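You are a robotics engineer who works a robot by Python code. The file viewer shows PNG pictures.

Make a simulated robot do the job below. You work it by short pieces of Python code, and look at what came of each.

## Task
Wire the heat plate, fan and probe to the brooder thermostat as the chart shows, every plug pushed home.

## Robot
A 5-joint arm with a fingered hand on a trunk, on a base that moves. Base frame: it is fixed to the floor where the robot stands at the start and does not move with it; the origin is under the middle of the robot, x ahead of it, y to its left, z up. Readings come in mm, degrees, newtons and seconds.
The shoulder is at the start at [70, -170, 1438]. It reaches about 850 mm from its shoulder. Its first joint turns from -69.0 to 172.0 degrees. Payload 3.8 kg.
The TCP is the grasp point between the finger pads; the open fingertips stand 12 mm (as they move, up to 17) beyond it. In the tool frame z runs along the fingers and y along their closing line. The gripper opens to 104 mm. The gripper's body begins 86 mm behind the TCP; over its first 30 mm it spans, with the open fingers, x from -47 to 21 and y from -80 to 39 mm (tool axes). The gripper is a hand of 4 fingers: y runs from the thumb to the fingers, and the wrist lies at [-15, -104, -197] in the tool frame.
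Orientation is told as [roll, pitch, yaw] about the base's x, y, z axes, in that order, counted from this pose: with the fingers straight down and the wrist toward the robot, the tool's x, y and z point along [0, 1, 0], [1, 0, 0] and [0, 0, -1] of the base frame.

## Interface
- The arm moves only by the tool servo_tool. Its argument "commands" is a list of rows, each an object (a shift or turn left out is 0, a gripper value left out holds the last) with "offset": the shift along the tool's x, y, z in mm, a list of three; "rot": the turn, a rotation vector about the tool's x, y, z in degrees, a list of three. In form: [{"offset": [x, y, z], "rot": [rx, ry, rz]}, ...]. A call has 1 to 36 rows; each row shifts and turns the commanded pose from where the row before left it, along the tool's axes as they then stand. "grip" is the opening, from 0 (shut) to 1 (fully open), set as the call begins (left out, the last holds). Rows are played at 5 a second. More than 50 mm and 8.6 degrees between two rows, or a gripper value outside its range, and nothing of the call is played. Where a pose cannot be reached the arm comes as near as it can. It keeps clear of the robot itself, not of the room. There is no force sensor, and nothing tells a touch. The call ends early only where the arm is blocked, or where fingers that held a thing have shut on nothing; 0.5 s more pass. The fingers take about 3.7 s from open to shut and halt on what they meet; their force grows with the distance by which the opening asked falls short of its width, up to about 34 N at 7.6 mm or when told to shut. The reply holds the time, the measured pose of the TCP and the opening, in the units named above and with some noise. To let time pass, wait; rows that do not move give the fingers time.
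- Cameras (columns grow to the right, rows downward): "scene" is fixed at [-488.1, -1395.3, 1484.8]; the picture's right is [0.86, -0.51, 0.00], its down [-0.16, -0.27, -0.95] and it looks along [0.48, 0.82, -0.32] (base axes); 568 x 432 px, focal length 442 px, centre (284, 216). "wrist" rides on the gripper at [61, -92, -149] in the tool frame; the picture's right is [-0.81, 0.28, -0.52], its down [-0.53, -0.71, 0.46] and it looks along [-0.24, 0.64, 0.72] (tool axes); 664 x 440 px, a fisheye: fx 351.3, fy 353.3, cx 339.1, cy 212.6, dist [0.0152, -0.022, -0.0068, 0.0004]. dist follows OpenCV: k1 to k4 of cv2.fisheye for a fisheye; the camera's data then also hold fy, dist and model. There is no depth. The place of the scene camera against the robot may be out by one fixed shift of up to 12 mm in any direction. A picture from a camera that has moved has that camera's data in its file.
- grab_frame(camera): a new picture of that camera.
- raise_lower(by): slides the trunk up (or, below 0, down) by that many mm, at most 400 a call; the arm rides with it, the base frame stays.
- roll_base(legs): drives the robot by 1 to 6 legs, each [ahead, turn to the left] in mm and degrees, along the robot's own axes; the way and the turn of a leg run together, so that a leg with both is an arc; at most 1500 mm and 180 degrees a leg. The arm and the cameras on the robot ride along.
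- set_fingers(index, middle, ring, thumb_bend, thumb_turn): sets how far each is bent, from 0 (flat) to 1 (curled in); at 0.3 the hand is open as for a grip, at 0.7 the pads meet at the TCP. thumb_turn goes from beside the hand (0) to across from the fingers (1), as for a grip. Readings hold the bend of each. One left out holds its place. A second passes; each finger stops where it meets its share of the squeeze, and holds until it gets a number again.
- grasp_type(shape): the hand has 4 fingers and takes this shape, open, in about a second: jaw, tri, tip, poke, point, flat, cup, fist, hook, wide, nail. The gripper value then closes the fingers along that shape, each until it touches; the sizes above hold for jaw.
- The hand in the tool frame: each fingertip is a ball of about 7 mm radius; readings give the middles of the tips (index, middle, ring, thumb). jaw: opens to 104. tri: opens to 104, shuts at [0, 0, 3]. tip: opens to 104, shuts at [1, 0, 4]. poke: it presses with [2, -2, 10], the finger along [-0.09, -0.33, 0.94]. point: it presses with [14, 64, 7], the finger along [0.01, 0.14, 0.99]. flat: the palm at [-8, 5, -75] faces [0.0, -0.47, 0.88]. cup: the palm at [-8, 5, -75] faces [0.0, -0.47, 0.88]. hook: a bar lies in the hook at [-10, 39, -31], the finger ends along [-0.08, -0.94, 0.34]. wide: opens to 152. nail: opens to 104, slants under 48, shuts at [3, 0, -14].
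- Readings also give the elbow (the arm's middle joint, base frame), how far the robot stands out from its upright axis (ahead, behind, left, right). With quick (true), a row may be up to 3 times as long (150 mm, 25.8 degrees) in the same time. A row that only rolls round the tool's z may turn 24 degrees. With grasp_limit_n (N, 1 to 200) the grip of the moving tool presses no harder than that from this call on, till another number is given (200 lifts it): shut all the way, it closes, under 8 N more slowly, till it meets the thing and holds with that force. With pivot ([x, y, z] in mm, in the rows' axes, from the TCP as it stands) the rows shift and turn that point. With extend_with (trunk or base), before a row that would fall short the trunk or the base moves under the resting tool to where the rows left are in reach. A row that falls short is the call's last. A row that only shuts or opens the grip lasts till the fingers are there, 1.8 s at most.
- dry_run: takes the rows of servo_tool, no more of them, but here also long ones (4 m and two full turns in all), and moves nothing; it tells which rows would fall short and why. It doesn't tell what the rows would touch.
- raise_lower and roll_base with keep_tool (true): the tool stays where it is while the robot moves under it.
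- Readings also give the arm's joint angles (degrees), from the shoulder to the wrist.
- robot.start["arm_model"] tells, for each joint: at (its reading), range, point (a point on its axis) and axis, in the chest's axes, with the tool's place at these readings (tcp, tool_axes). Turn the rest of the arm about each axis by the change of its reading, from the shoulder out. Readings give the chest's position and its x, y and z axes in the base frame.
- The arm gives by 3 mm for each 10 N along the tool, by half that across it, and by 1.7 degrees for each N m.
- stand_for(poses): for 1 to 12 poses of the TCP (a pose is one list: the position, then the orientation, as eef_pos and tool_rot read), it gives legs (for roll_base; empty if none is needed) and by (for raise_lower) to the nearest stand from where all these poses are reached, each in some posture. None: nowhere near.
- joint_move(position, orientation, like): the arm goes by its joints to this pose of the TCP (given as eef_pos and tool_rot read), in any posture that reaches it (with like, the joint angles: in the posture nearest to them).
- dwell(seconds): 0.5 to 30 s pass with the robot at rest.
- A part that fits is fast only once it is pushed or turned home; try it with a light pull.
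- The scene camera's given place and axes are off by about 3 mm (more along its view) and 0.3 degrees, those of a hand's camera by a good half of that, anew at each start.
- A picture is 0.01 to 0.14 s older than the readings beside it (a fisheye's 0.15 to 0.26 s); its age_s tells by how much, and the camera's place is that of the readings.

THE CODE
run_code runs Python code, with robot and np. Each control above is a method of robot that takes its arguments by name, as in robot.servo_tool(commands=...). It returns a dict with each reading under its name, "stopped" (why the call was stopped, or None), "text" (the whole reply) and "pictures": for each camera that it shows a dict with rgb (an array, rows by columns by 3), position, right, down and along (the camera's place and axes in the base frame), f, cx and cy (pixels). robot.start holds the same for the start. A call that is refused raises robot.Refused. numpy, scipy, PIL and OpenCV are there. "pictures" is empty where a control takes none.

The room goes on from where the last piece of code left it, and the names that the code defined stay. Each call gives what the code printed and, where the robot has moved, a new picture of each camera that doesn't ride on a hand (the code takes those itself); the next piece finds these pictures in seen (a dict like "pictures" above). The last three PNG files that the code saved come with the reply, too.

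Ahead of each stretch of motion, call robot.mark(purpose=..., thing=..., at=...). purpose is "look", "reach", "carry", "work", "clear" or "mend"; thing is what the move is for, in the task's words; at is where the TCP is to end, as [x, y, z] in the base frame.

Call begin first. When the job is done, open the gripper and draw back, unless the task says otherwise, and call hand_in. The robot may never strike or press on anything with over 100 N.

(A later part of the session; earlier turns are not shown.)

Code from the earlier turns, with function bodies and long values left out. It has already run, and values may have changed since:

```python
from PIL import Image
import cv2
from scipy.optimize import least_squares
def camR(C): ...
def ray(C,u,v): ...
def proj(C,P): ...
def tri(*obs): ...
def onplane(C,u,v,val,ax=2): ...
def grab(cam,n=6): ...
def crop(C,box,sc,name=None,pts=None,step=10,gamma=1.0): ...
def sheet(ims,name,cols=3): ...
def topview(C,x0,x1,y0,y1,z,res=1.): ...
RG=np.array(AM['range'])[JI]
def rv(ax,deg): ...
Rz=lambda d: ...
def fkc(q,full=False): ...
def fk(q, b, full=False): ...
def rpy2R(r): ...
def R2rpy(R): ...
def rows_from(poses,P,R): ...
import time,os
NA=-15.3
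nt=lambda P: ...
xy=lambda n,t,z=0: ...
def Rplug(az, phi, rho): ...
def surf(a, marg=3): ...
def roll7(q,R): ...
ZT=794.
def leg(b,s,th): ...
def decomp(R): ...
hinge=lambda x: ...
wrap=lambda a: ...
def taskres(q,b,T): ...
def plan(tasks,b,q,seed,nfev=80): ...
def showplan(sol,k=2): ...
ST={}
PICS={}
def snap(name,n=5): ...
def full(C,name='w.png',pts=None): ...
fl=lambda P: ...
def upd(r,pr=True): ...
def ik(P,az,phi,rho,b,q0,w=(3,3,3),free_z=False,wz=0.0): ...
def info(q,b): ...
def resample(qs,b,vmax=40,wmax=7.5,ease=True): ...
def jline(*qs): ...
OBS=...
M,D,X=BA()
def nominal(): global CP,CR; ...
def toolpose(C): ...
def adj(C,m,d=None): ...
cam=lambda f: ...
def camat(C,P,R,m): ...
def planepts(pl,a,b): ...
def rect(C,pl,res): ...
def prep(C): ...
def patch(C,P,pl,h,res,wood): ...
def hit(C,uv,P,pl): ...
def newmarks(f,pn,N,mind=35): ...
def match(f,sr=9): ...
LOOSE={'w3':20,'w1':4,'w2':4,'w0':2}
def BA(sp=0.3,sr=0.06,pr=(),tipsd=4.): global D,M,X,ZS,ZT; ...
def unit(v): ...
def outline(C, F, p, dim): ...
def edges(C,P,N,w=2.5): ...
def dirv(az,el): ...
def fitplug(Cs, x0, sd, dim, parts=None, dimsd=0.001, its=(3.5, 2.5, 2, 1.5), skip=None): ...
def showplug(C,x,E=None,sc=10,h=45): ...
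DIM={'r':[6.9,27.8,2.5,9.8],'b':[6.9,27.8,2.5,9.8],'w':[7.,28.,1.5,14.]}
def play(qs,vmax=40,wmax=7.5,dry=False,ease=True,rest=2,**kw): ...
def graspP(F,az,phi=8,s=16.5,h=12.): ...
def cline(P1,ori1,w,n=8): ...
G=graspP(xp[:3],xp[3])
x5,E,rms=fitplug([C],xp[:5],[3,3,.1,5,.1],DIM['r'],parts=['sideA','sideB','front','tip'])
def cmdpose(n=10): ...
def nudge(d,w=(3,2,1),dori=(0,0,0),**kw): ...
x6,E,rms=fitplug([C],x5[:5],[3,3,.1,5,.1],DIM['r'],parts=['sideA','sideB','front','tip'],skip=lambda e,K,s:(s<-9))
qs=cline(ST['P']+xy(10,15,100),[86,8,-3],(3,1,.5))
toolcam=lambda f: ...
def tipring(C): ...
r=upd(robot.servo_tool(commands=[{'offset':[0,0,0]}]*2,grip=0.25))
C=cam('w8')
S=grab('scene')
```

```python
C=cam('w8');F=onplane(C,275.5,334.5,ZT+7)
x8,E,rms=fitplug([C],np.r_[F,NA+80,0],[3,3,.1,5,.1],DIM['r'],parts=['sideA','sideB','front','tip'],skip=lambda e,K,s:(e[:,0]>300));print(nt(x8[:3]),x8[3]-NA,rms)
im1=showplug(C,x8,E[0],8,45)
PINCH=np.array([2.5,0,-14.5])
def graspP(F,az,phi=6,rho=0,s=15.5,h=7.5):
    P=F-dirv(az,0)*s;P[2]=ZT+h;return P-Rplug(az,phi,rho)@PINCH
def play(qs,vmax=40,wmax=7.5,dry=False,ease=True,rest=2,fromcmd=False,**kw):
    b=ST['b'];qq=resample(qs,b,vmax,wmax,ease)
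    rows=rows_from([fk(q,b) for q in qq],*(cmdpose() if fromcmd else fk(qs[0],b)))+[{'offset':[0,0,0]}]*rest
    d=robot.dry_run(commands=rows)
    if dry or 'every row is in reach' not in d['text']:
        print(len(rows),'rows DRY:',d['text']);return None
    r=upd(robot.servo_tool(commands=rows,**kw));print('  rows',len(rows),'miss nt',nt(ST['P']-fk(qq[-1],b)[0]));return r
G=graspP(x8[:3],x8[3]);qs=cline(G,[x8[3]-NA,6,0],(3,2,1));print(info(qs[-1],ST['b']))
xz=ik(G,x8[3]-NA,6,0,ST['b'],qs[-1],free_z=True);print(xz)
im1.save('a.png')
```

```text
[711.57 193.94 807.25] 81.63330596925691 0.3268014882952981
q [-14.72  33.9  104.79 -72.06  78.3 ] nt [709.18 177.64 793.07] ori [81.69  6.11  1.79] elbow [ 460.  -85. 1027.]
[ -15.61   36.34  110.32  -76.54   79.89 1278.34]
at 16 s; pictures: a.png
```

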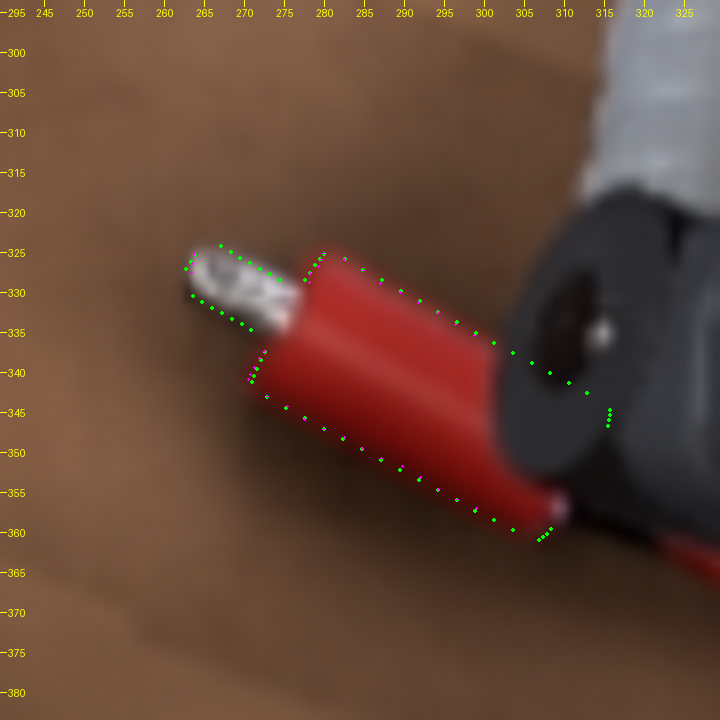

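```python
robot.mark(purpose='mend',thing='red lead, plug for the heat plate',at=fl(G))
r=upd(robot.raise_lower(by=-32))
qs=cline(G,[x8[3]-NA,6,0],(3,2,1));print(info(qs[-1],ST['b']))
r=play(qs,vmax=15,fromcmd=True);print(r['fingertips'],r['bend'])
snap('w9');print(match('w9'));BA()
C=cam('w9');print(nt(C['Pt']),np.array(decomp(C['Rt'])))
x9,E,rms=fitplug([C],x8[:5],[3,3,.1,5,.1],DIM['r'],parts=['sideA','sideB','front','tip'],skip=lambda e,K,s:(s<-14));print(nt(x9[:3]),x9[3]-NA,rms,'in tool',C['Rt'].T@(x9[:3]-C['Pt']))
showplug(C,x9,E[0],7,80).save('a.png')
```

```text
t 17.4 stop: None | nt [717.58 187.81 854.5 ] az,phi,rho [86.6  7.8 -6.3] w 26.4 q [-17.4  43.2 120.1 -79.   81.8] base [ 154.52  104.03 1276.86] 53.7 trunk 211.0 | err [ 0.3  -1.13 -0.14] [-0.1   0.    0.07]
q [-15.37  36.25 110.5  -76.91  79.73] nt [709.18 177.64 793.07] ori [81.63  6.   -0.01] elbow [ 468.  -94. 1005.]
t 19.3 stop: None | nt [708.37 176.37 792.5 ] az,phi,rho [81.5  6.2 -0.1] w 26.5 q [-15.6  36.4 110.6 -76.8  80. ] base [ 153.96  103.72 1276.34] 53.7 trunk 211.0 | err [-0.53 -1.08 -0.76] [ 0.11 -0.11 -0.07]
  rows 8 miss nt [-0.81 -1.27 -0.57]
[[2.9, 19.6, -14.2], [-9.4, -3.5, -46.7], [-25.1, -7.3, -54.6], [2.4, -20.5, -15.5]] [0.71, 0.93, 0.95, 0.5, 1.0]
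13
chi2 75 dof 363 mount [-0.76 -0.46 -1.22 -0.05  0.11 -0.07] ZT,ZS [801.  846.2] sd [0.71 0.75 1.12 0.09 0.08 0.1  1.33 1.38] tips [ 0.2  -0.34] last D [0.43 0.26 0.05 0.   0.02 0.07]
[708.3  177.34 793.26] [81.6   6.1  -0.06]
[711.52 193.11 807.24] 77.4712799691937 0.5045908438117644 in tool [ 17.47   0.9  -12.19]
at 19 s; pictures: scene, a.png
```

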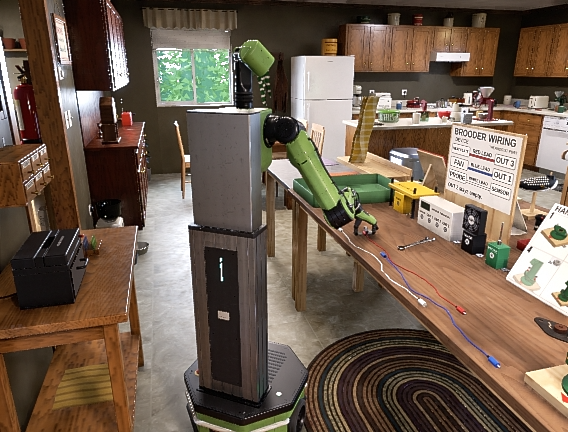

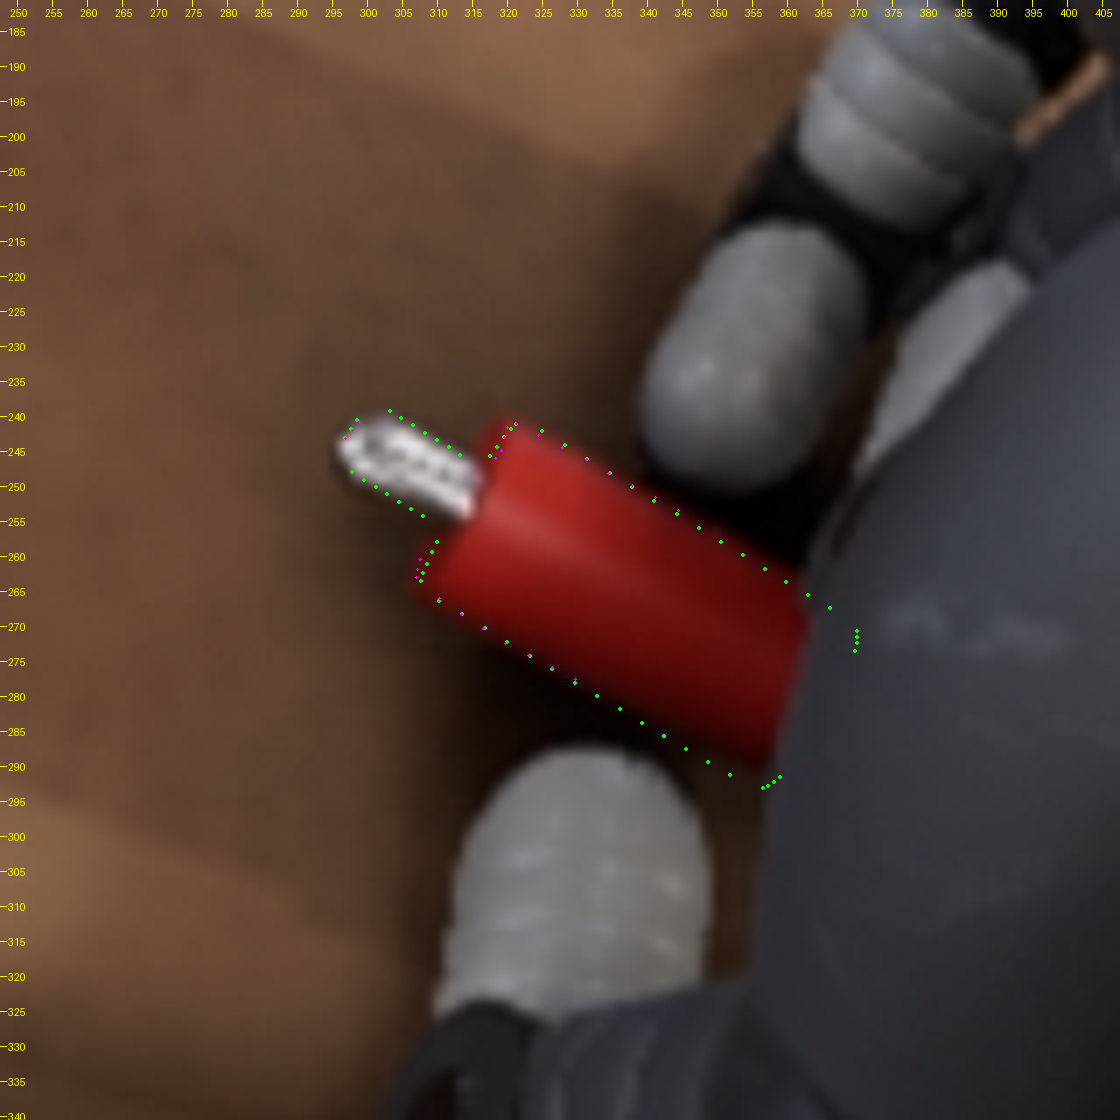

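```python
r=nudge(xy(0.3,0,-2.5));print(r['fingertips'],r['bend'])
snap('w10');print(match('w10'));BA()
C=cam('w10');print(nt(C['Pt']),np.array(decomp(C['Rt'])),nt(cam('w9')['Pt']));Pc,Rc=cmdpose();print(nt(Pc),np.array(decomp(Rc)))
x10,E,rms=fitplug([C],x8[:5],[3,3,.1,5,.1],DIM['r'],parts=['sideA','sideB','front','tip'],skip=lambda e,K,s:(s<-22));print(nt(x10[:3]),x10[3]-NA,rms,'in tool',C['Rt'].T@(x10[:3]-C['Pt']))
showplug(C,x10,E[0],7,80).save('a.png')
```

```text
t 20.0 stop: None | nt [710.13 177.89 793.1 ] az,phi,rho [81.5  6.2  0. ] w 27.0 q [-15.4  36.2 110.3 -76.6  79.8] base [ 155.34  104.32 1277.97] 53.7 trunk 211.0 | err [ 2.47 -0.86  1.07] [ 0.05 -0.06 -0.11]
  rows 3 miss nt [1.46 1.52 3.1 ]
[[2.9, 19.6, -14.2], [-9.4, -3.5, -46.7], [-25.1, -7.3, -54.6], [1.8, -20.8, -15.5]] [0.71, 0.93, 0.95, 0.5, 1.0]
13
chi2 89 dof 389 mount [-1.12 -0.27 -0.56 -0.03  0.13 -0.07] ZT,ZS [800.58 845.83] sd [0.7  0.73 1.08 0.09 0.08 0.1  1.29 1.34] tips [ 0.07 -0.6 ] last D [-0.62  0.11 -0.29  0.    0.01  0.07]
[708.23 178.   792.9 ] [81.61  6.14  0.01] [708.6  177.4  793.34]
[709.7  177.5  790.92] [81.63  6.02  0.14]
[711.25 192.89 807.25] 81.56634530697552 0.40129419212268713 in tool [ 16.62   0.82 -12.64]
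at 20 s; pictures: scene, a.png
```

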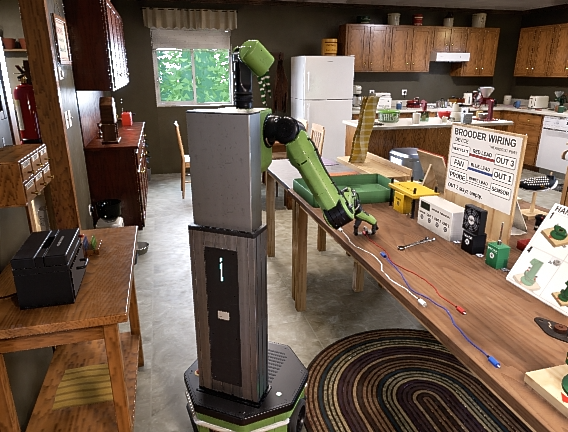

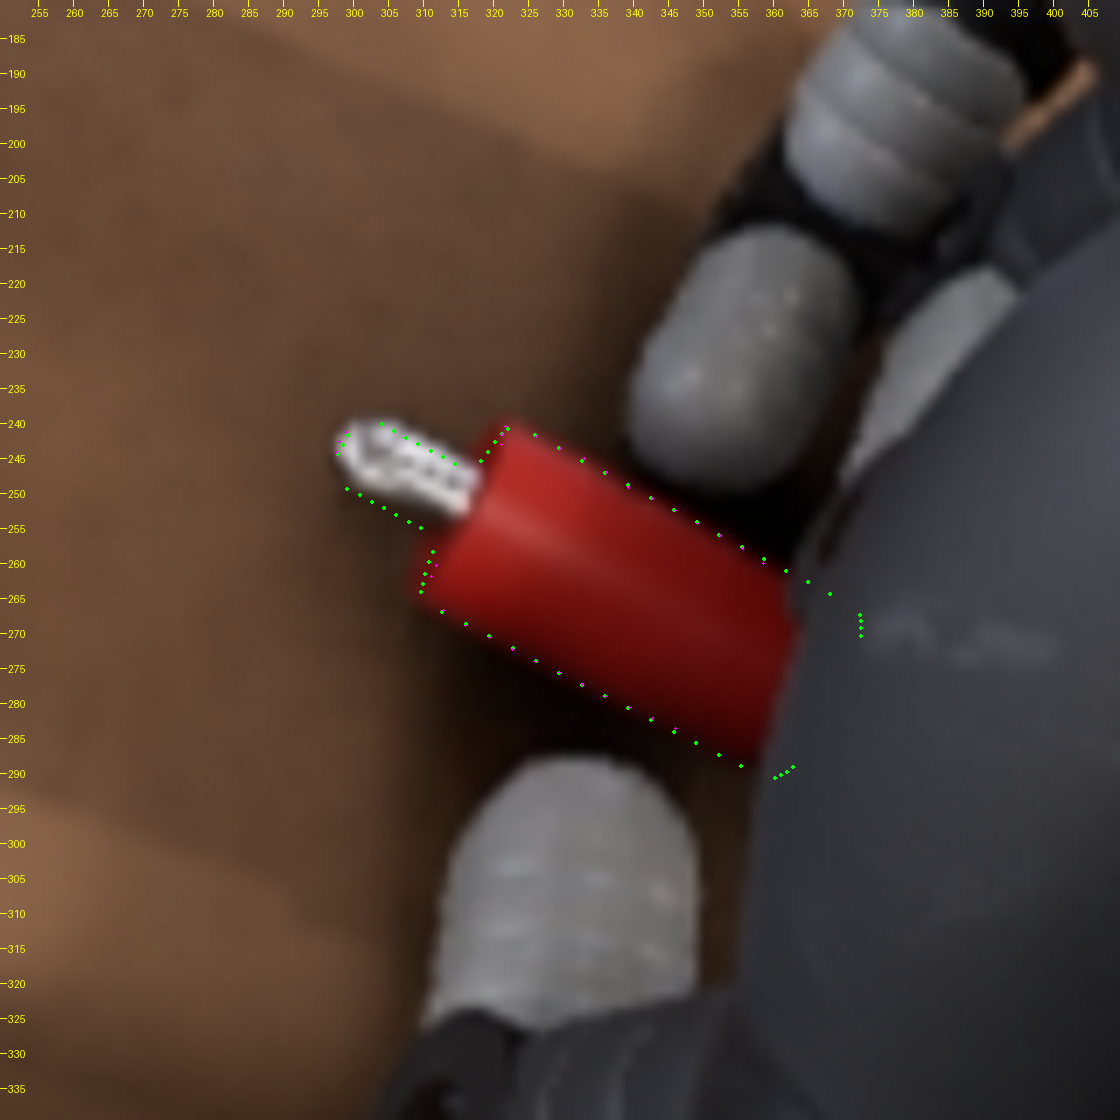

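```python
r=upd(robot.servo_tool(commands=[{'offset':[0,0,0]}]*2,grip=0,grasp_limit_n=5));print(r['fingertips'],r['bend'])
snap('w11')
robot.mark(purpose='carry',thing='red lead, plug for the heat plate',at=fl(xy(995,445,835)))
qs=cline(ST['P']+xy(0,0,42),[81.6,6,0],(3,2,.5))
r=play(qs,vmax=8.5,ease=False);print(r['fingertips'],r['bend'])
snap('w12')
sheet([crop(toolcam(f),(280,200,400,330),6,step=10,gamma=.7) for f in ['w11','w12']],'a.png')
```

```text
t 21.7 stop: None | nt [709.9  178.34 792.7 ] az,phi,rho [81.6  6.2 -0. ] w 10.2 q [-15.4  36.2 110.3 -76.5  79.9] base [ 155.    104.24 1277.46] 53.7 trunk 211.0 | err [ 1.92 -1.05  0.66] [-0.07  0.01  0.  ]
[[3.3, 11.4, -14.4], [-7.2, -4.8, -52.0], [-25.0, -6.9, -60.3], [2.9, -14.1, -16.2]] [0.74, 0.96, 0.98, 0.5, 1.0]
t 23.4 stop: None | nt [709.46 179.57 833.5 ] az,phi,rho [81.5  5.9 -2.8] w 8.9 q [-15.7  39.8 117.5 -83.3  81.6] base [ 153.43  105.63 1276.16] 53.7 trunk 211.0 | err [-1.24  1.21 -1.04] [ 0.16 -0.01  0.02]
  rows 7 miss nt [-0.44  1.23 -1.2 ]
[[2.4, 10.7, -12.3], [-7.6, -2.9, -56.9], [-25.1, -5.5, -64.4], [2.9, -14.4, -15.0]] [0.74, 0.99, 1.0, 0.5, 1.0]
at 23 s; pictures: scene, a.png
```

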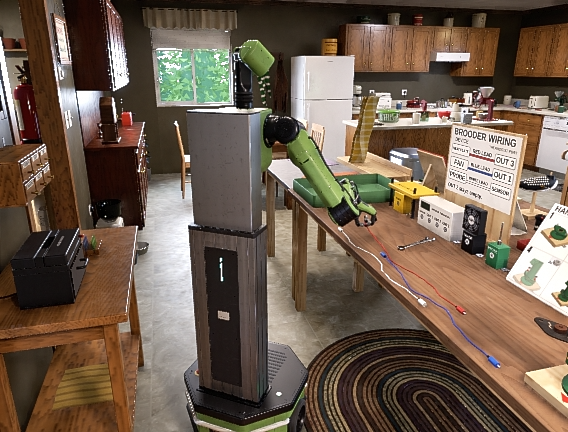

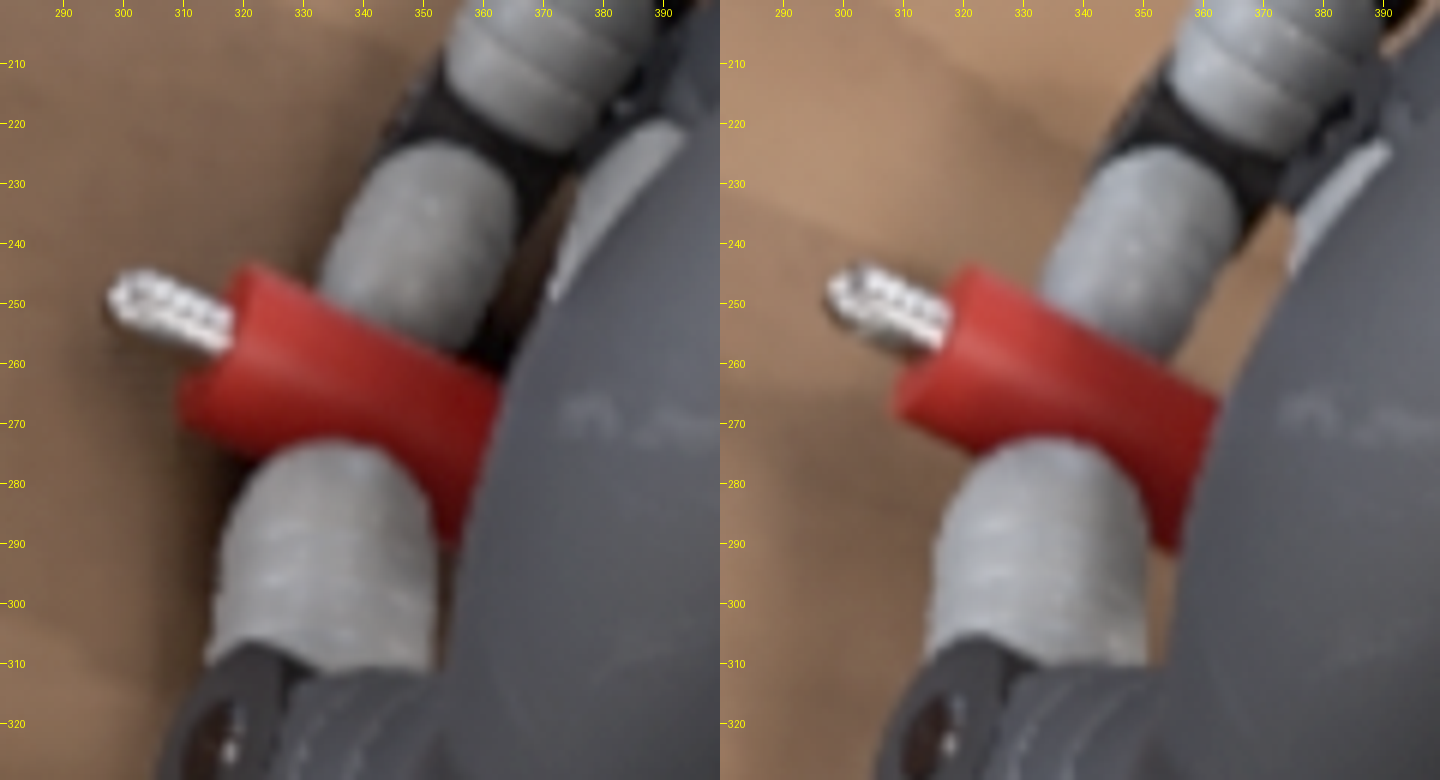

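```python
r=upd(robot.servo_tool(commands=[{'offset':[0,0,0]}]*3,grip=0,grasp_limit_n=15));print(r['fingertips'],r['bend'])
snap('w13')
sheet([crop(toolcam(f),(280,200,400,330),6,step=10,gamma=.7) for f in ['w12','w13']],'a.png')
```

```text
t 24.3 stop: None | nt [709.69 179.12 833.3 ] az,phi,rho [81.5  5.9 -2.8] w 6.9 q [-15.8  39.8 117.5 -83.2  81.7] base [ 154.    105.38 1276.41] 53.7 trunk 211.0 | err [-0.75  0.91 -0.79] [ 0.1  -0.02  0.03]
[[4.1, 9.1, -12.7], [-7.7, -2.4, -58.2], [-25.1, -4.2, -65.6], [2.2, -12.6, -15.2]] [0.75, 1.0, 1.0, 0.5, 1.0]
at 24 s; pictures: scene, a.png
```

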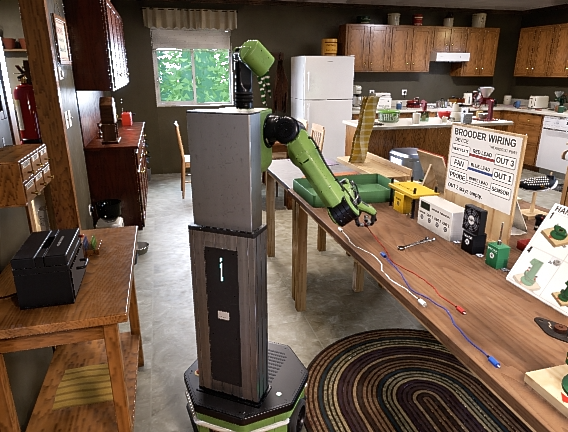

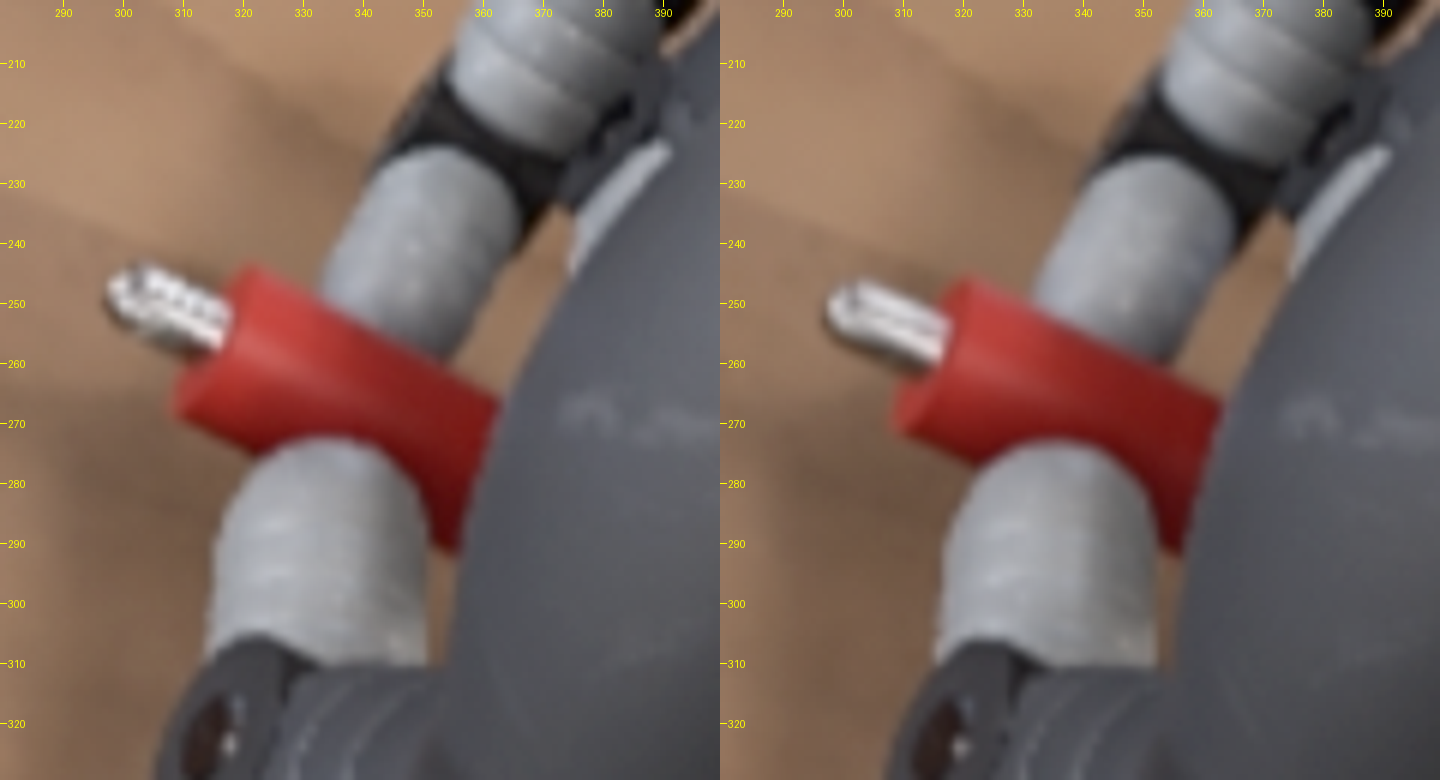

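```python
def rays(C,U,V):
    x=(U-C['cx'])/C['f'];y=(V-C['cy'])/C['fy'];td=np.hypot(x,y)+1e-12;t=td.copy();k=C['dist']
    for i in range(12): t=td/(1+k[0]*t**2+k[1]*t**4+k[2]*t**6+k[3]*t**8)
    return np.stack([x/td*np.sin(t),y/td*np.sin(t),np.cos(t)],-1)@camR(C).T
def render(C,Dr,F,p,dim,SS):
    R,L,r,l=dim;o=C['position']-F;e2=unit(o-(o@p)*p);e1=np.cross(p,e2);os_,o2=o@p,o@e2
    ds,d1,d2=Dr@p,Dr@e1,Dr@e2;dn=np.hypot(d1,d2);m=o2*d1/dn;tc=-o2*d2/dn**2;px=np.linalg.norm(o)/C['f']/SS
    st=lambda x: np.clip(x/px+.5,0,1)
    sh=os_+ds*(tc-np.sqrt(hinge(R*R-m*m))/dn)
    side=st(R-np.abs(m))*st(-sh)*st(sh+L)
    tf=-os_/np.where(np.abs(ds)<1e-9,1e-9,ds);sf=os_+ds*(tc+np.sqrt(hinge(R*R-m*m))/dn)
    front=st(R-np.abs(m))*st(sh)*st(-sf)*(os_>0)
    sp=os_+ds*(tc-np.sqrt(hinge(r*r-m*m))/dn);sc=os_+ds*tc;cr=min(r,TIPR)
    pin=st(cr-np.hypot(hinge(np.abs(m)-(r-cr)),hinge(sc-(l-cr))))*st(sp)*(1-side);front=front*(1-pin)
    hat=lambda x,n:[hinge(1-np.abs((np.clip(x,-1,1)+1)/2*(n-1)-i)) for i in range(n)]
    B=[side*h for h in hat(m/R,9)]+[side*h*g for h in hat(m/R,3) for g in hat(1+sh/12,4)[:-1]]+[front*h for h in hat(m/R,2)]+[pin*h for h in hat(m/r,5)]+[pin*hinge(sc-l+3)]
    return B,np.clip(1-side-front-pin,0,1),m,sc
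TIPR=1.5
def photofit(C,x0,sd,dim,dimsd=(1e-3,)*4,smin=-24,occ=True,excl=None,show=None):
    SS=3;x0=np.r_[x0,dim];sd=np.r_[sd,dimsd];p=dirv(*x0[3:5]);uv=proj(C,outline(C,x0[:3],p,dim)[0])
    u0,v0=np.maximum(uv.min(0).astype(int)-9,0);u1,v1=np.minimum(uv.max(0).astype(int)+10,[664,440]);w,h=u1-u0,v1-v0
    U,V=np.meshgrid(u0+(np.arange(w*SS)+.5)/SS-.5,v0+(np.arange(h*SS)+.5)/SS-.5);Dr=rays(C,U,V)
    dn=lambda a: cv2.resize(a.astype(np.float32),(w,h),interpolation=cv2.INTER_AREA)
    img=cv2.cvtColor(C['rgb'][v0:v1,u0:u1].astype(np.float32)/255,cv2.COLOR_RGB2YCrCb)*255
    _,_,m,sc=render(C,Dr,x0[:3],p,dim,SS);m,sc=dn(m),dn(sc);Uu,Vv=dn(U),dn(V)
    mask=(sc>smin)&(((np.abs(m)<dim[0]+2.5)&(sc<4.5))|((np.abs(m)<dim[2]+2.5)&(sc<dim[3]+2.5)))
    if occ:
        T=camat(C,np.zeros(3),np.eye(3),M)
        mask&=~((Vv>269+hinge(np.abs(Uu-333)-6)**2/16)&(np.abs(Uu-333)<23))&(Uu<359-(Vv-262)*.3)
    if excl is not None: mask&=~excl(Uu,Vv)
    G=[hinge(1-np.abs(Uu-a)/7)*hinge(1-np.abs(Vv-b)/7) for a in np.arange(u0,u1+7,7) for b in np.arange(v0,v1+7,7)];G=[g for g in G if (g*mask).sum()>.3]
    wt=np.where((np.abs(m)<dim[2]+.8)&(sc>-.5),.25,1.)[mask]
    def res(x,ret=False):
        B,bg,_,_=render(C,Dr,x[:3],dirv(*x[3:5]),x[5:],SS);B=[dn(b) for b in B];bg=dn(bg);out=[];mod=np.zeros_like(img)
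        for chs,sg in (([0],.62),([1,2],1.15)):
            bl=lambda a: cv2.GaussianBlur(a,(0,0),sg);bb=bl(bg)
            A=np.array([bl(b)[mask] for b in B]+[bb[mask]]+[(bb*g)[mask] for g in G],float).T;Aw=A*wt[:,None];y=img[mask][:,chs].astype(float)
            y0=y.mean(0);lam=np.r_[np.full(len(B)+1,1e-3),np.full(len(G),.03)]
            c=np.linalg.solve(Aw.T@Aw+np.diag(lam),Aw.T@((y-y0)*wt[:,None]));e=A@c+y0-y;out.append((e*wt[:,None]).ravel()/6)
            for i,ch in enumerate(chs): mod[...,ch][mask]=(A@c+y0)[:,i]
        if ret: return mod
        return np.r_[np.concatenate(out),(x-x0)/sd]
    fr=np.where(sd>.002)[0]
    def f(z): x=x0.copy();x[fr]+=z;return res(x)
    def jac(z):
        J=[]
        for i,k in enumerate(fr): d=np.zeros(len(z));d[i]=.3 if k in(3,4) else .05;J.append((f(z+d)-f(z-d))/(2*d[i]))
        return np.array(J).T
    s=least_squares(f,np.zeros(len(fr)),jac=jac,loss='soft_l1',max_nfev=25,xtol=1e-3);x=x0.copy();x[fr]+=s.x
    if show is not None:
        mod=res(x,True);a=C['rgb'][v0:v1,u0:u1];b=(np.clip(cv2.cvtColor(mod/255,cv2.COLOR_YCrCb2RGB),0,1)*255*mask[...,None]).astype(np.uint8)
        d=np.clip(128+3*(a.astype(int)-b),0,255).astype(np.uint8)*mask[...,None]
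        show.append(Image.fromarray(np.hstack([a,b,d])).resize((w*15,h*5),Image.BICUBIC))
    return x,np.sqrt(np.mean(s.fun**2))*6
sh=[];t0=time.time()
for f,xx,oc,sm in [('w5',x5,False,-16),('w10',x10,False,-21),('w11',x10,True,-24)]:
    if f not in OBS: match(f);BA()
    C=cam(f);x_=xx[:5].copy();x_[2]=ZT+7
    if f=='w11': x_=fitplug([C],x_,[3,3,.1,5,.1],DIM['r'],parts=['sideA','sideB','front','tip'],skip=lambda e,K,s:(s<-7))[0][:5]
    x,e=photofit(C,x_,[2,2,.001,8,8],[7,28,2.75,9.8],dimsd=(1,1e-3,1,1),occ=oc,smin=sm,show=sh);print(f,nt(x[:3]),x[3]-NA,x[4:],e,time.time()-t0)
sheet(sh,'a.png',1)
```

```text
w5 [708.58 192.55 807.58] 89.7194871600736 [-0.66  6.63 28.    2.73  9.41] 1.871501063166109 1.6947922706604004
w10 [711.55 193.66 807.58] 82.38031516332988 [-0.27  7.16 28.    2.5   9.42] 1.926800424772151 6.867388010025024
chi2 105 dof 415 mount [-1.41 -0.3  -0.1  -0.01  0.15 -0.08] ZT,ZS [800.22 845.55] sd [0.69 0.72 1.06 0.09 0.07 0.1  1.27 1.32] tips [-0.04 -1.01] last D [-0.53  0.75 -0.08 -0.   -0.01  0.06]
w11 [708.66 193.82 807.22] 86.47546527745402 [ 0.45  6.66 28.    2.74  9.15] 1.5844791186392904 8.975627183914185
at 24 s; pictures: a.png
```

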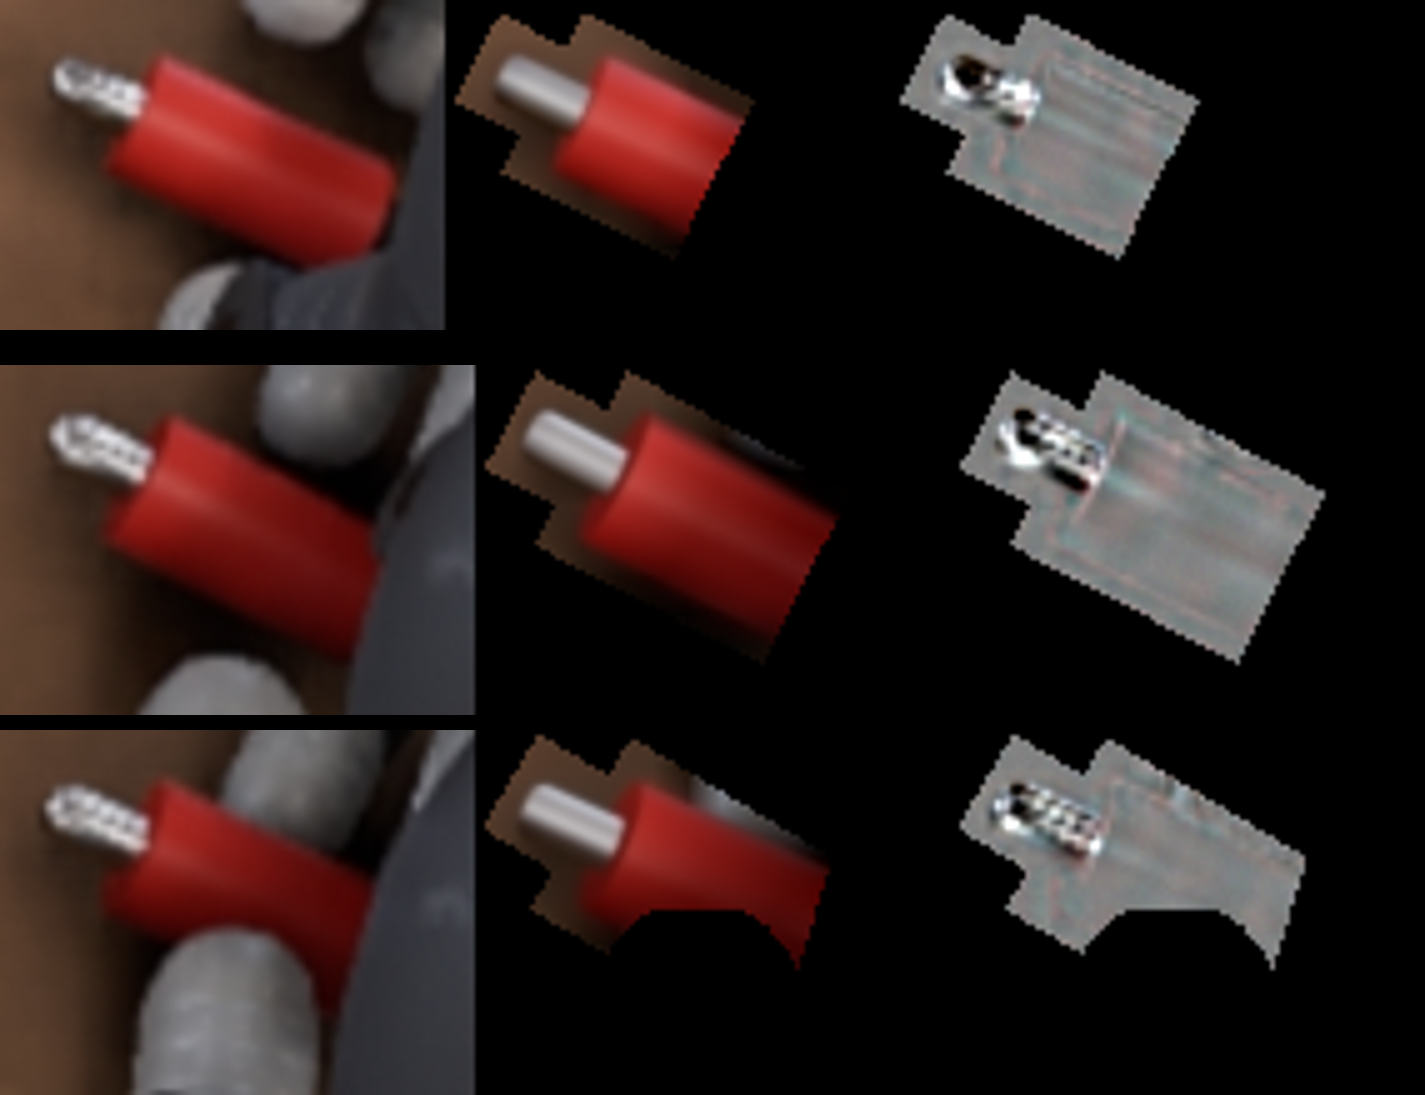

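```python
DIM['r']=DIM['b']=[6.8,28,2.7,9.4]
FL=np.diag([1.,-1,-1])
lvl=lambda f: camat(PICS[f],np.zeros(3),FL,M)
HOLD={}
def azel(p): return np.degrees([np.arctan2(p[1],p[0]),np.arcsin(p[2])])
def inhand(f,col,x0=None,zp=None,show=None,d_el=0,set_=True,**kw):
    C=lvl(f);x0=np.array(HOLD['x'] if x0 is None else x0,float);zp=HOLD['zp'] if zp is None else zp;x0[4]+=d_el
    x,e=photofit(C,x0,[3,3,.001,15,15],DIM[col],**kw);x,e=photofit(C,x[:5],[3,3,.001,15,15],DIM[col],show=show,**kw)
    p=dirv(*x[3:5]);v=unit(x[:3]-C['position']);F=x[:3]
    for i in range(5): Q=F+p*(2.8-F[0])/p[0];F=F+v*(zp-Q[2])/v[2]
    print(f,'F',F,'az,el',x[3:5],'pinch',Q,'tip',F+p*DIM[col][3],'rms',round(e,2))
    if set_: HOLD.update(x=np.r_[F,x[3:5]],zp=zp,F=FL@F,p=FL@p,col=col)
C=cam('w11');Ft=FL@C['Rt'].T@(x[:3]-C['Pt']);pt=FL@C['Rt'].T@dirv(x[3],0);zp=(Ft+pt*(2.8-Ft[0])/pt[0])[2];print(Ft,azel(pt),zp)
sh=[]
inhand('w11','r',np.r_[Ft,azel(pt)],zp);inhand('w11','r',d_el=4,set_=False);inhand('w11','r',d_el=-4,set_=False)
inhand('w12','r',show=sh);inhand('w13','r',show=sh);sheet(sh,'a.png',1)
```

```text
[16.4   2.05 13.34] [ 4.84 -6.21] 14.820442076787845
w11 F [16.13  1.87 13.1 ] az,el [ 3.68 -7.34] pinch [ 2.8   1.01 14.82] tip [25.43  2.47 11.9 ] rms 1.92
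w11 F [16.13  1.87 13.11] az,el [ 3.72 -7.31] pinch [ 2.8   1.   14.82] tip [25.43  2.47 11.91] rms 1.92
w11 F [16.13  1.87 13.11] az,el [ 3.71 -7.31] pinch [ 2.8   1.   14.82] tip [25.43  2.47 11.91] rms 1.92
w12 F [16.75  2.09 13.76] az,el [ 2.49 -4.33] pinch [ 2.8   1.48 14.82] tip [26.11  2.49 13.05] rms 2.21
w13 F [16.52  3.37 13.88] az,el [ 5.11 -3.89] pinch [ 2.8   2.14 14.82] tip [25.86  4.2  13.25] rms 1.84
at 24 s; pictures: a.png
```

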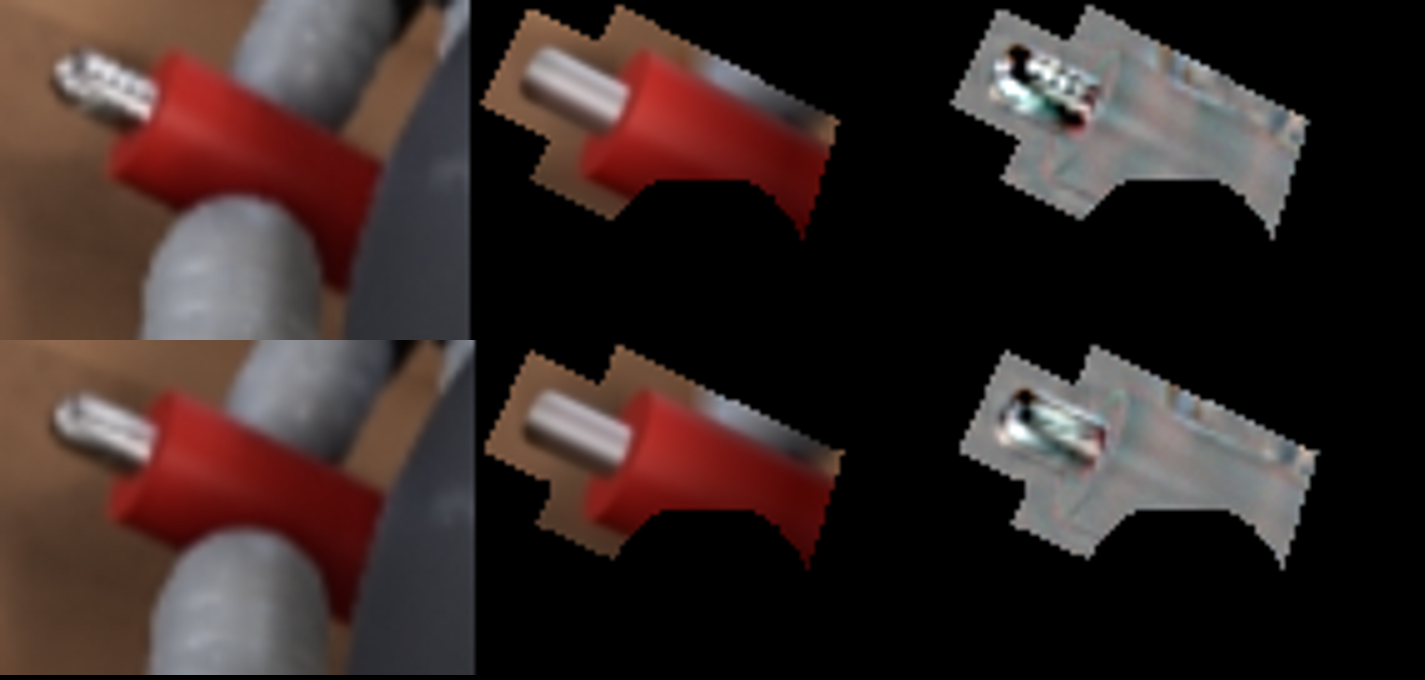

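```python
PHI=12
def taskres(q,b,T):
    kind,n,t,az=T[1:5]
    P,R,pts=fk(q,b,True);a,phi,rho=decomp(R)
    r=list((nt(P+R@PINCH)-[n,t,ZT+(7 if kind=='g' else 45)])*1.)+[wrap(a-az)*3,(phi-(T[5] if len(T)>5 else PHI))*3]
    r+=[rho*1.5] if kind=='g' else [(rho-20)*.15+hinge(rho-28)-hinge(8-rho)]
    r+=list(hinge(RG[:,0]+[10,18,38,10,8]-q))+list(hinge(q-RG[:,1]+[10,10,10,10,8]))
    r+=[hinge(nt([b[0],b[1],0])[0]-440)*.3,hinge(b[3]-1470)*.3,hinge(1150-b[3])*.3,hinge(ZT+200-pts[2][2])*.3]
    return r
tasks=[('heat','i',1000,447,-3,7),('rR','g',740,-190,-103),('o3','i',998,46,0)]
o=showplan([plan(tasks,ST['b'],ST['q'],sd) for sd in range(4)],2)
def plugpose(q,b):
    P,R=fk(q,b);return P+R@HOLD['F'],R@HOLD['p'],decomp(R)[2]
def ikp(F,az,el,b,q0,rho=20,wr=0.0,wa=3):
    def res(x):
        Fq,p,ro=plugpose(x,b);a,e=azel(p)
        return np.r_[(Fq-F)*10,wrap(a-NA-az)*wa,(e-el)*wa,(ro-rho)*wr,hinge(RG[:,0]+2-x)*20,hinge(x-RG[:,1]+2)*20]
    return least_squares(res,np.array(q0,float)).x
lg,b1,q1=o[0][1:]
for d,h in [(0,0),(30,0),(60,10),(100,30),(120,60)]:
    q=ikp(xy(1016-d,447,ZS+h),2,3,b1,q1);print(d,h,info(q,b1))
for s in np.linspace(0,1,7): print(info(ST['q']+(q-ST['q'])*s,ST['b']))
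```

```text
[np.float64(14.0), np.float64(14.0), np.float64(14.0), np.float64(14.0)]
14.02164013186396
  heat [283.5   -9.77] [ 340.42  318.52 1292.84] 44 [  33.8    17.61   63.06 -101.99  129.97] [-3.    7.   23.21]
  rR [109.58 -56.03] [ 441.65  347.4  1329.69] -12 [  32.28   24.48   38.95 -106.47  165.04] [-102.81   12.      0.62]
  o3 [-20.28  14.21] [ 421.49  349.16 1328.34] 2 [ 23.54  15.81  72.85 -86.55  93.02] [ 0.   12.   22.39]
0 0 q [  35.26   17.82   60.21 -102.11  127.55] nt [1000.89  450.27  830.13] ori [-2.28  5.07 22.23] elbow [ 732.  317. 1046.]
30 0 q [  30.     16.71   69.87 -106.82  129.47] nt [970.89 450.23 830.12] ori [-2.29  5.08 22.08] elbow [ 712.  305. 1026.]
60 10 q [  25.61   15.69   79.75 -112.4   131.05] nt [940.89 450.28 840.13] ori [-2.28  5.06 22.25] elbow [ 693.  296. 1011.]
100 30 q [  15.69   14.72   98.75 -113.15  134.51] nt [902.75 451.42 858.66] ori [ 2.33 12.59 27.44] elbow [653. 264. 985.]
120 60 q [  10.77   14.72  110.79 -113.23  136.96] nt [884.37 452.73 887.79] ori [ 6.3  19.4  31.69] elbow [633. 246. 976.]
q [-15.8  39.8 117.5 -83.2  81.7] nt [709.69 179.12 833.3 ] ori [81.47  5.8  -2.82] elbow [ 482. -101. 1018.]
q [-11.37  35.62 116.38 -88.2   90.91] nt [707.09 200.37 834.54] ori [69.58 12.23  1.45] elbow [ 476.  -76. 1000.]
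q [ -6.94  31.44 115.26 -93.21 100.12] nt [702.93 223.74 837.42] ori [58.44 17.23  6.97] elbow [471. -48. 985.]
q [ -2.51  27.26 114.14 -98.21 109.33] nt [697.06 248.84 842.25] ori [47.86 20.57 13.27] elbow [467. -17. 974.]
q [   1.91   23.08  113.03 -103.22  118.54] nt [689.29 275.23 849.34] ori [37.52 22.1  19.82] elbow [463.  15. 965.]
q [   6.34   18.9   111.91 -108.22  127.75] nt [679.42 302.44 858.96] ori [27.04 21.73 26.14] elbow [459.  49. 961.]
q [  10.77   14.72  110.79 -113.23  136.96] nt [667.29 329.95 871.36] ori [16.06 19.4  31.69] elbow [455.  83. 960.]
at 24 s; pictures: none, as the robot has not moved
```

```python
_taskres=taskres
def taskres(q,b,T):
    return _taskres(q,b,T)+[hinge(-84-q[3])*.5 if T[1]=='i' else 0.]
o=showplan([plan(tasks,ST['b'],ST['q'],sd) for sd in range(4)],2)
lg,b1,q1=o[0][1:]
for d,h in [(-10,0),(0,0),(30,0),(60,10),(100,30)]:
    q=ikp(xy(1016-d,447,ZS+h),2,3,b1,q1);print(d,h,info(q,b1))
b=ST['b'].copy();b[3]=b1[3]
for s in np.linspace(0,1,7): print(info(ST['q']+(q-ST['q'])*s,b))
```

```text
[np.float64(15.0), np.float64(15.0), np.float64(15.0), np.float64(15.0)]
15.0349415208379
  heat [272.52  -8.31] [ 330.63  312.6  1364.51] 45 [ 36.93  17.28  42.71 -84.41 130.97] [-3.    7.   24.16]
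  rR [120.92 -57.48] [ 441.67  345.84 1331.03] -12 [  32.16   24.34   38.96 -106.41  165.18] [-102.8    11.99    0.59]
  o3 [-23.7   14.61] [ 418.12  347.8  1340.29] 3 [ 23.87  15.74  69.9  -84.03  93.38] [ 0.   12.   22.55]
-10 0 q [ 42.49  17.92  31.93 -80.22 127.34] nt [1010.87  450.68  830.24] ori [-2.25  4.93 23.85] elbow [ 743.  341. 1147.]
0 0 q [ 39.28  17.52  38.12 -83.63 128.3 ] nt [1000.88  450.55  830.2 ] ori [-2.26  4.98 23.33] elbow [ 733.  334. 1133.]
30 0 q [ 31.92  16.37  51.84 -90.69 130.65] nt [970.89 450.37 830.15] ori [-2.28  5.03 22.63] elbow [ 707.  317. 1104.]
60 10 q [ 25.95  15.39  64.42 -97.65 132.55] nt [940.89 450.32 840.14] ori [-2.28  5.05 22.42] elbow [ 684.  301. 1083.]
100 30 q [  19.56   14.05   79.23 -106.01  134.63] nt [900.88 450.43 860.17] ori [-2.27  5.01 22.86] elbow [ 656.  284. 1064.]
q [-15.8  39.8 117.5 -83.2  81.7] nt [709.69 179.12 921.4 ] ori [81.47  5.8  -2.82] elbow [ 482. -101. 1106.]
q [ -9.91  35.51 111.12 -87.    90.52] nt [722.33 190.22 905.48] ori [67.49 10.14  1.54] elbow [ 480.  -70. 1087.]
q [ -4.01  31.22 104.74 -90.8   99.34] nt [728.93 206.74 890.26] ori [54.33 12.79  6.82] elbow [ 479.  -35. 1073.]
q [  1.88  26.92  98.36 -94.6  108.16] nt [729.61 228.9  876.84] ori [41.77 13.49 12.3 ] elbow [ 479.    2. 1063.]
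q [  7.77  22.63  91.99 -98.4  116.98] nt [724.56 256.43 866.52] ori [29.55 12.2  17.23] elbow [ 480.   42. 1058.]
q [  13.66   18.34   85.61 -102.21  125.8 ] nt [714.04 288.6  860.57] ori [17.57  9.18 20.92] elbow [ 480.   83. 1059.]
q [  19.56   14.05   79.23 -106.01  134.63] nt [698.36 324.16 860.17] ori [ 6.04  5.01 22.86] elbow [ 480.  124. 1064.]
at 24 s; pictures: none, as the robot has not moved
```

```python
STN=__import__('collections').defaultdict(lambda:1)
robot.mark(purpose='carry',thing='red lead, plug for the heat plate',at=fl(xy(985,450,830)))
r=upd(robot.raise_lower(by=85))
b1=leg(ST['b'],296,-10);q=ikp(xy(1016-105,447,ZS+30),2,3,b1,q1);print(info(q,b1),info(ikp(xy(1026,447,ZS),2,3,b1,q1),b1))
r=play(jline(ST['q'],q),fromcmd=True,rest=0)
if r['stopped'] is None:
    r=upd(robot.roll_base(legs=[[296,-10]]));r=upd(robot.dwell(seconds=.5));print(r['fingertips'])
snap('w14');print(match('w14'));BA();full(cam('w14'))
sh=[];inhand('w14','r',show=sh);sheet(sh,'a.png')
```

```text
t 26.0 stop: None | nt [710.75 178.27 918.1 ] az,phi,rho [81.5  5.9 -2.8] w 6.5 q [-15.8  39.8 117.4 -83.2  81.6] base [ 154.89  105.06 1361.71] 53.7 trunk 126.0 | err [1.52 0.97 0.61] [ 0.23 -0.09  0.02]
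q [  15.29   12.71   86.68 -108.15  134.43] nt [895.87 450.75 860.26] ori [-2.25  4.91 24.12] elbow [ 653.  279. 1050.] q [ 35.81  16.82  45.39 -87.23 127.88] nt [1010.88  450.53  830.2 ] ori [-2.26  4.98 23.26] elbow [ 740.  330. 1116.]
t 29.2 stop: None | nt [671.86 323.45 859.5 ] az,phi,rho [ 7.8  4.8 24.1] w 6.9 q [  15.7   12.7   86.2 -108.1  134.3] base [ 154.25  105.39 1360.45] 53.7 trunk 126.0 | err [ 1.4   1.35 -0.65] [-0.02  0.05  0.05]
  rows 12 miss nt [ 0.82  1.91 -0.76]
t 31.9 stop: None | nt [903.58 446.97 863.7 ] az,phi,rho [-2.7  4.8 24.7] w 6.9 q [  17.3   12.7   82.6 -106.7  133.8] base [ 348.03  323.41 1370.96] 43.3 trunk 126.0 | err [6.63 6.51 7.66] [ 0.68 -0.8  -0.08]
t 32.5 stop: None | nt [904.02 454.45 863.6 ] az,phi,rho [-2.6  4.7 24.2] w 6.9 q [  17.4   12.7   82.7 -106.8  133.8] base [ 347.95  330.1  1369.64] 43.3 trunk 126.0 | err [5.92 2.29 6.04] [ 0.19 -0.47  0.05]
[[4.3, 10.2, -14.1], [-7.7, -2.4, -58.2], [-25.1, -4.2, -65.6], [4.8, -14.0, -14.1]]
5
chi2 111 dof 425 mount [-1.82 -0.09  0.12 -0.01  0.13 -0.05] ZT,ZS [800.   845.29] sd [0.52 0.51 0.98 0.06 0.06 0.09 1.07 1.12] tips [-0.41 -1.2 ] last D [ 0.    0.05 -0.14  0.01 -0.02 -0.05]
w14 F [17.49  1.93 14.23] az,el [-4.06 -2.29] pinch [ 2.8   2.98 14.82] tip [26.86  1.27 13.86] rms 2.37
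at 33 s; pictures: scene, w.png, a.png
```

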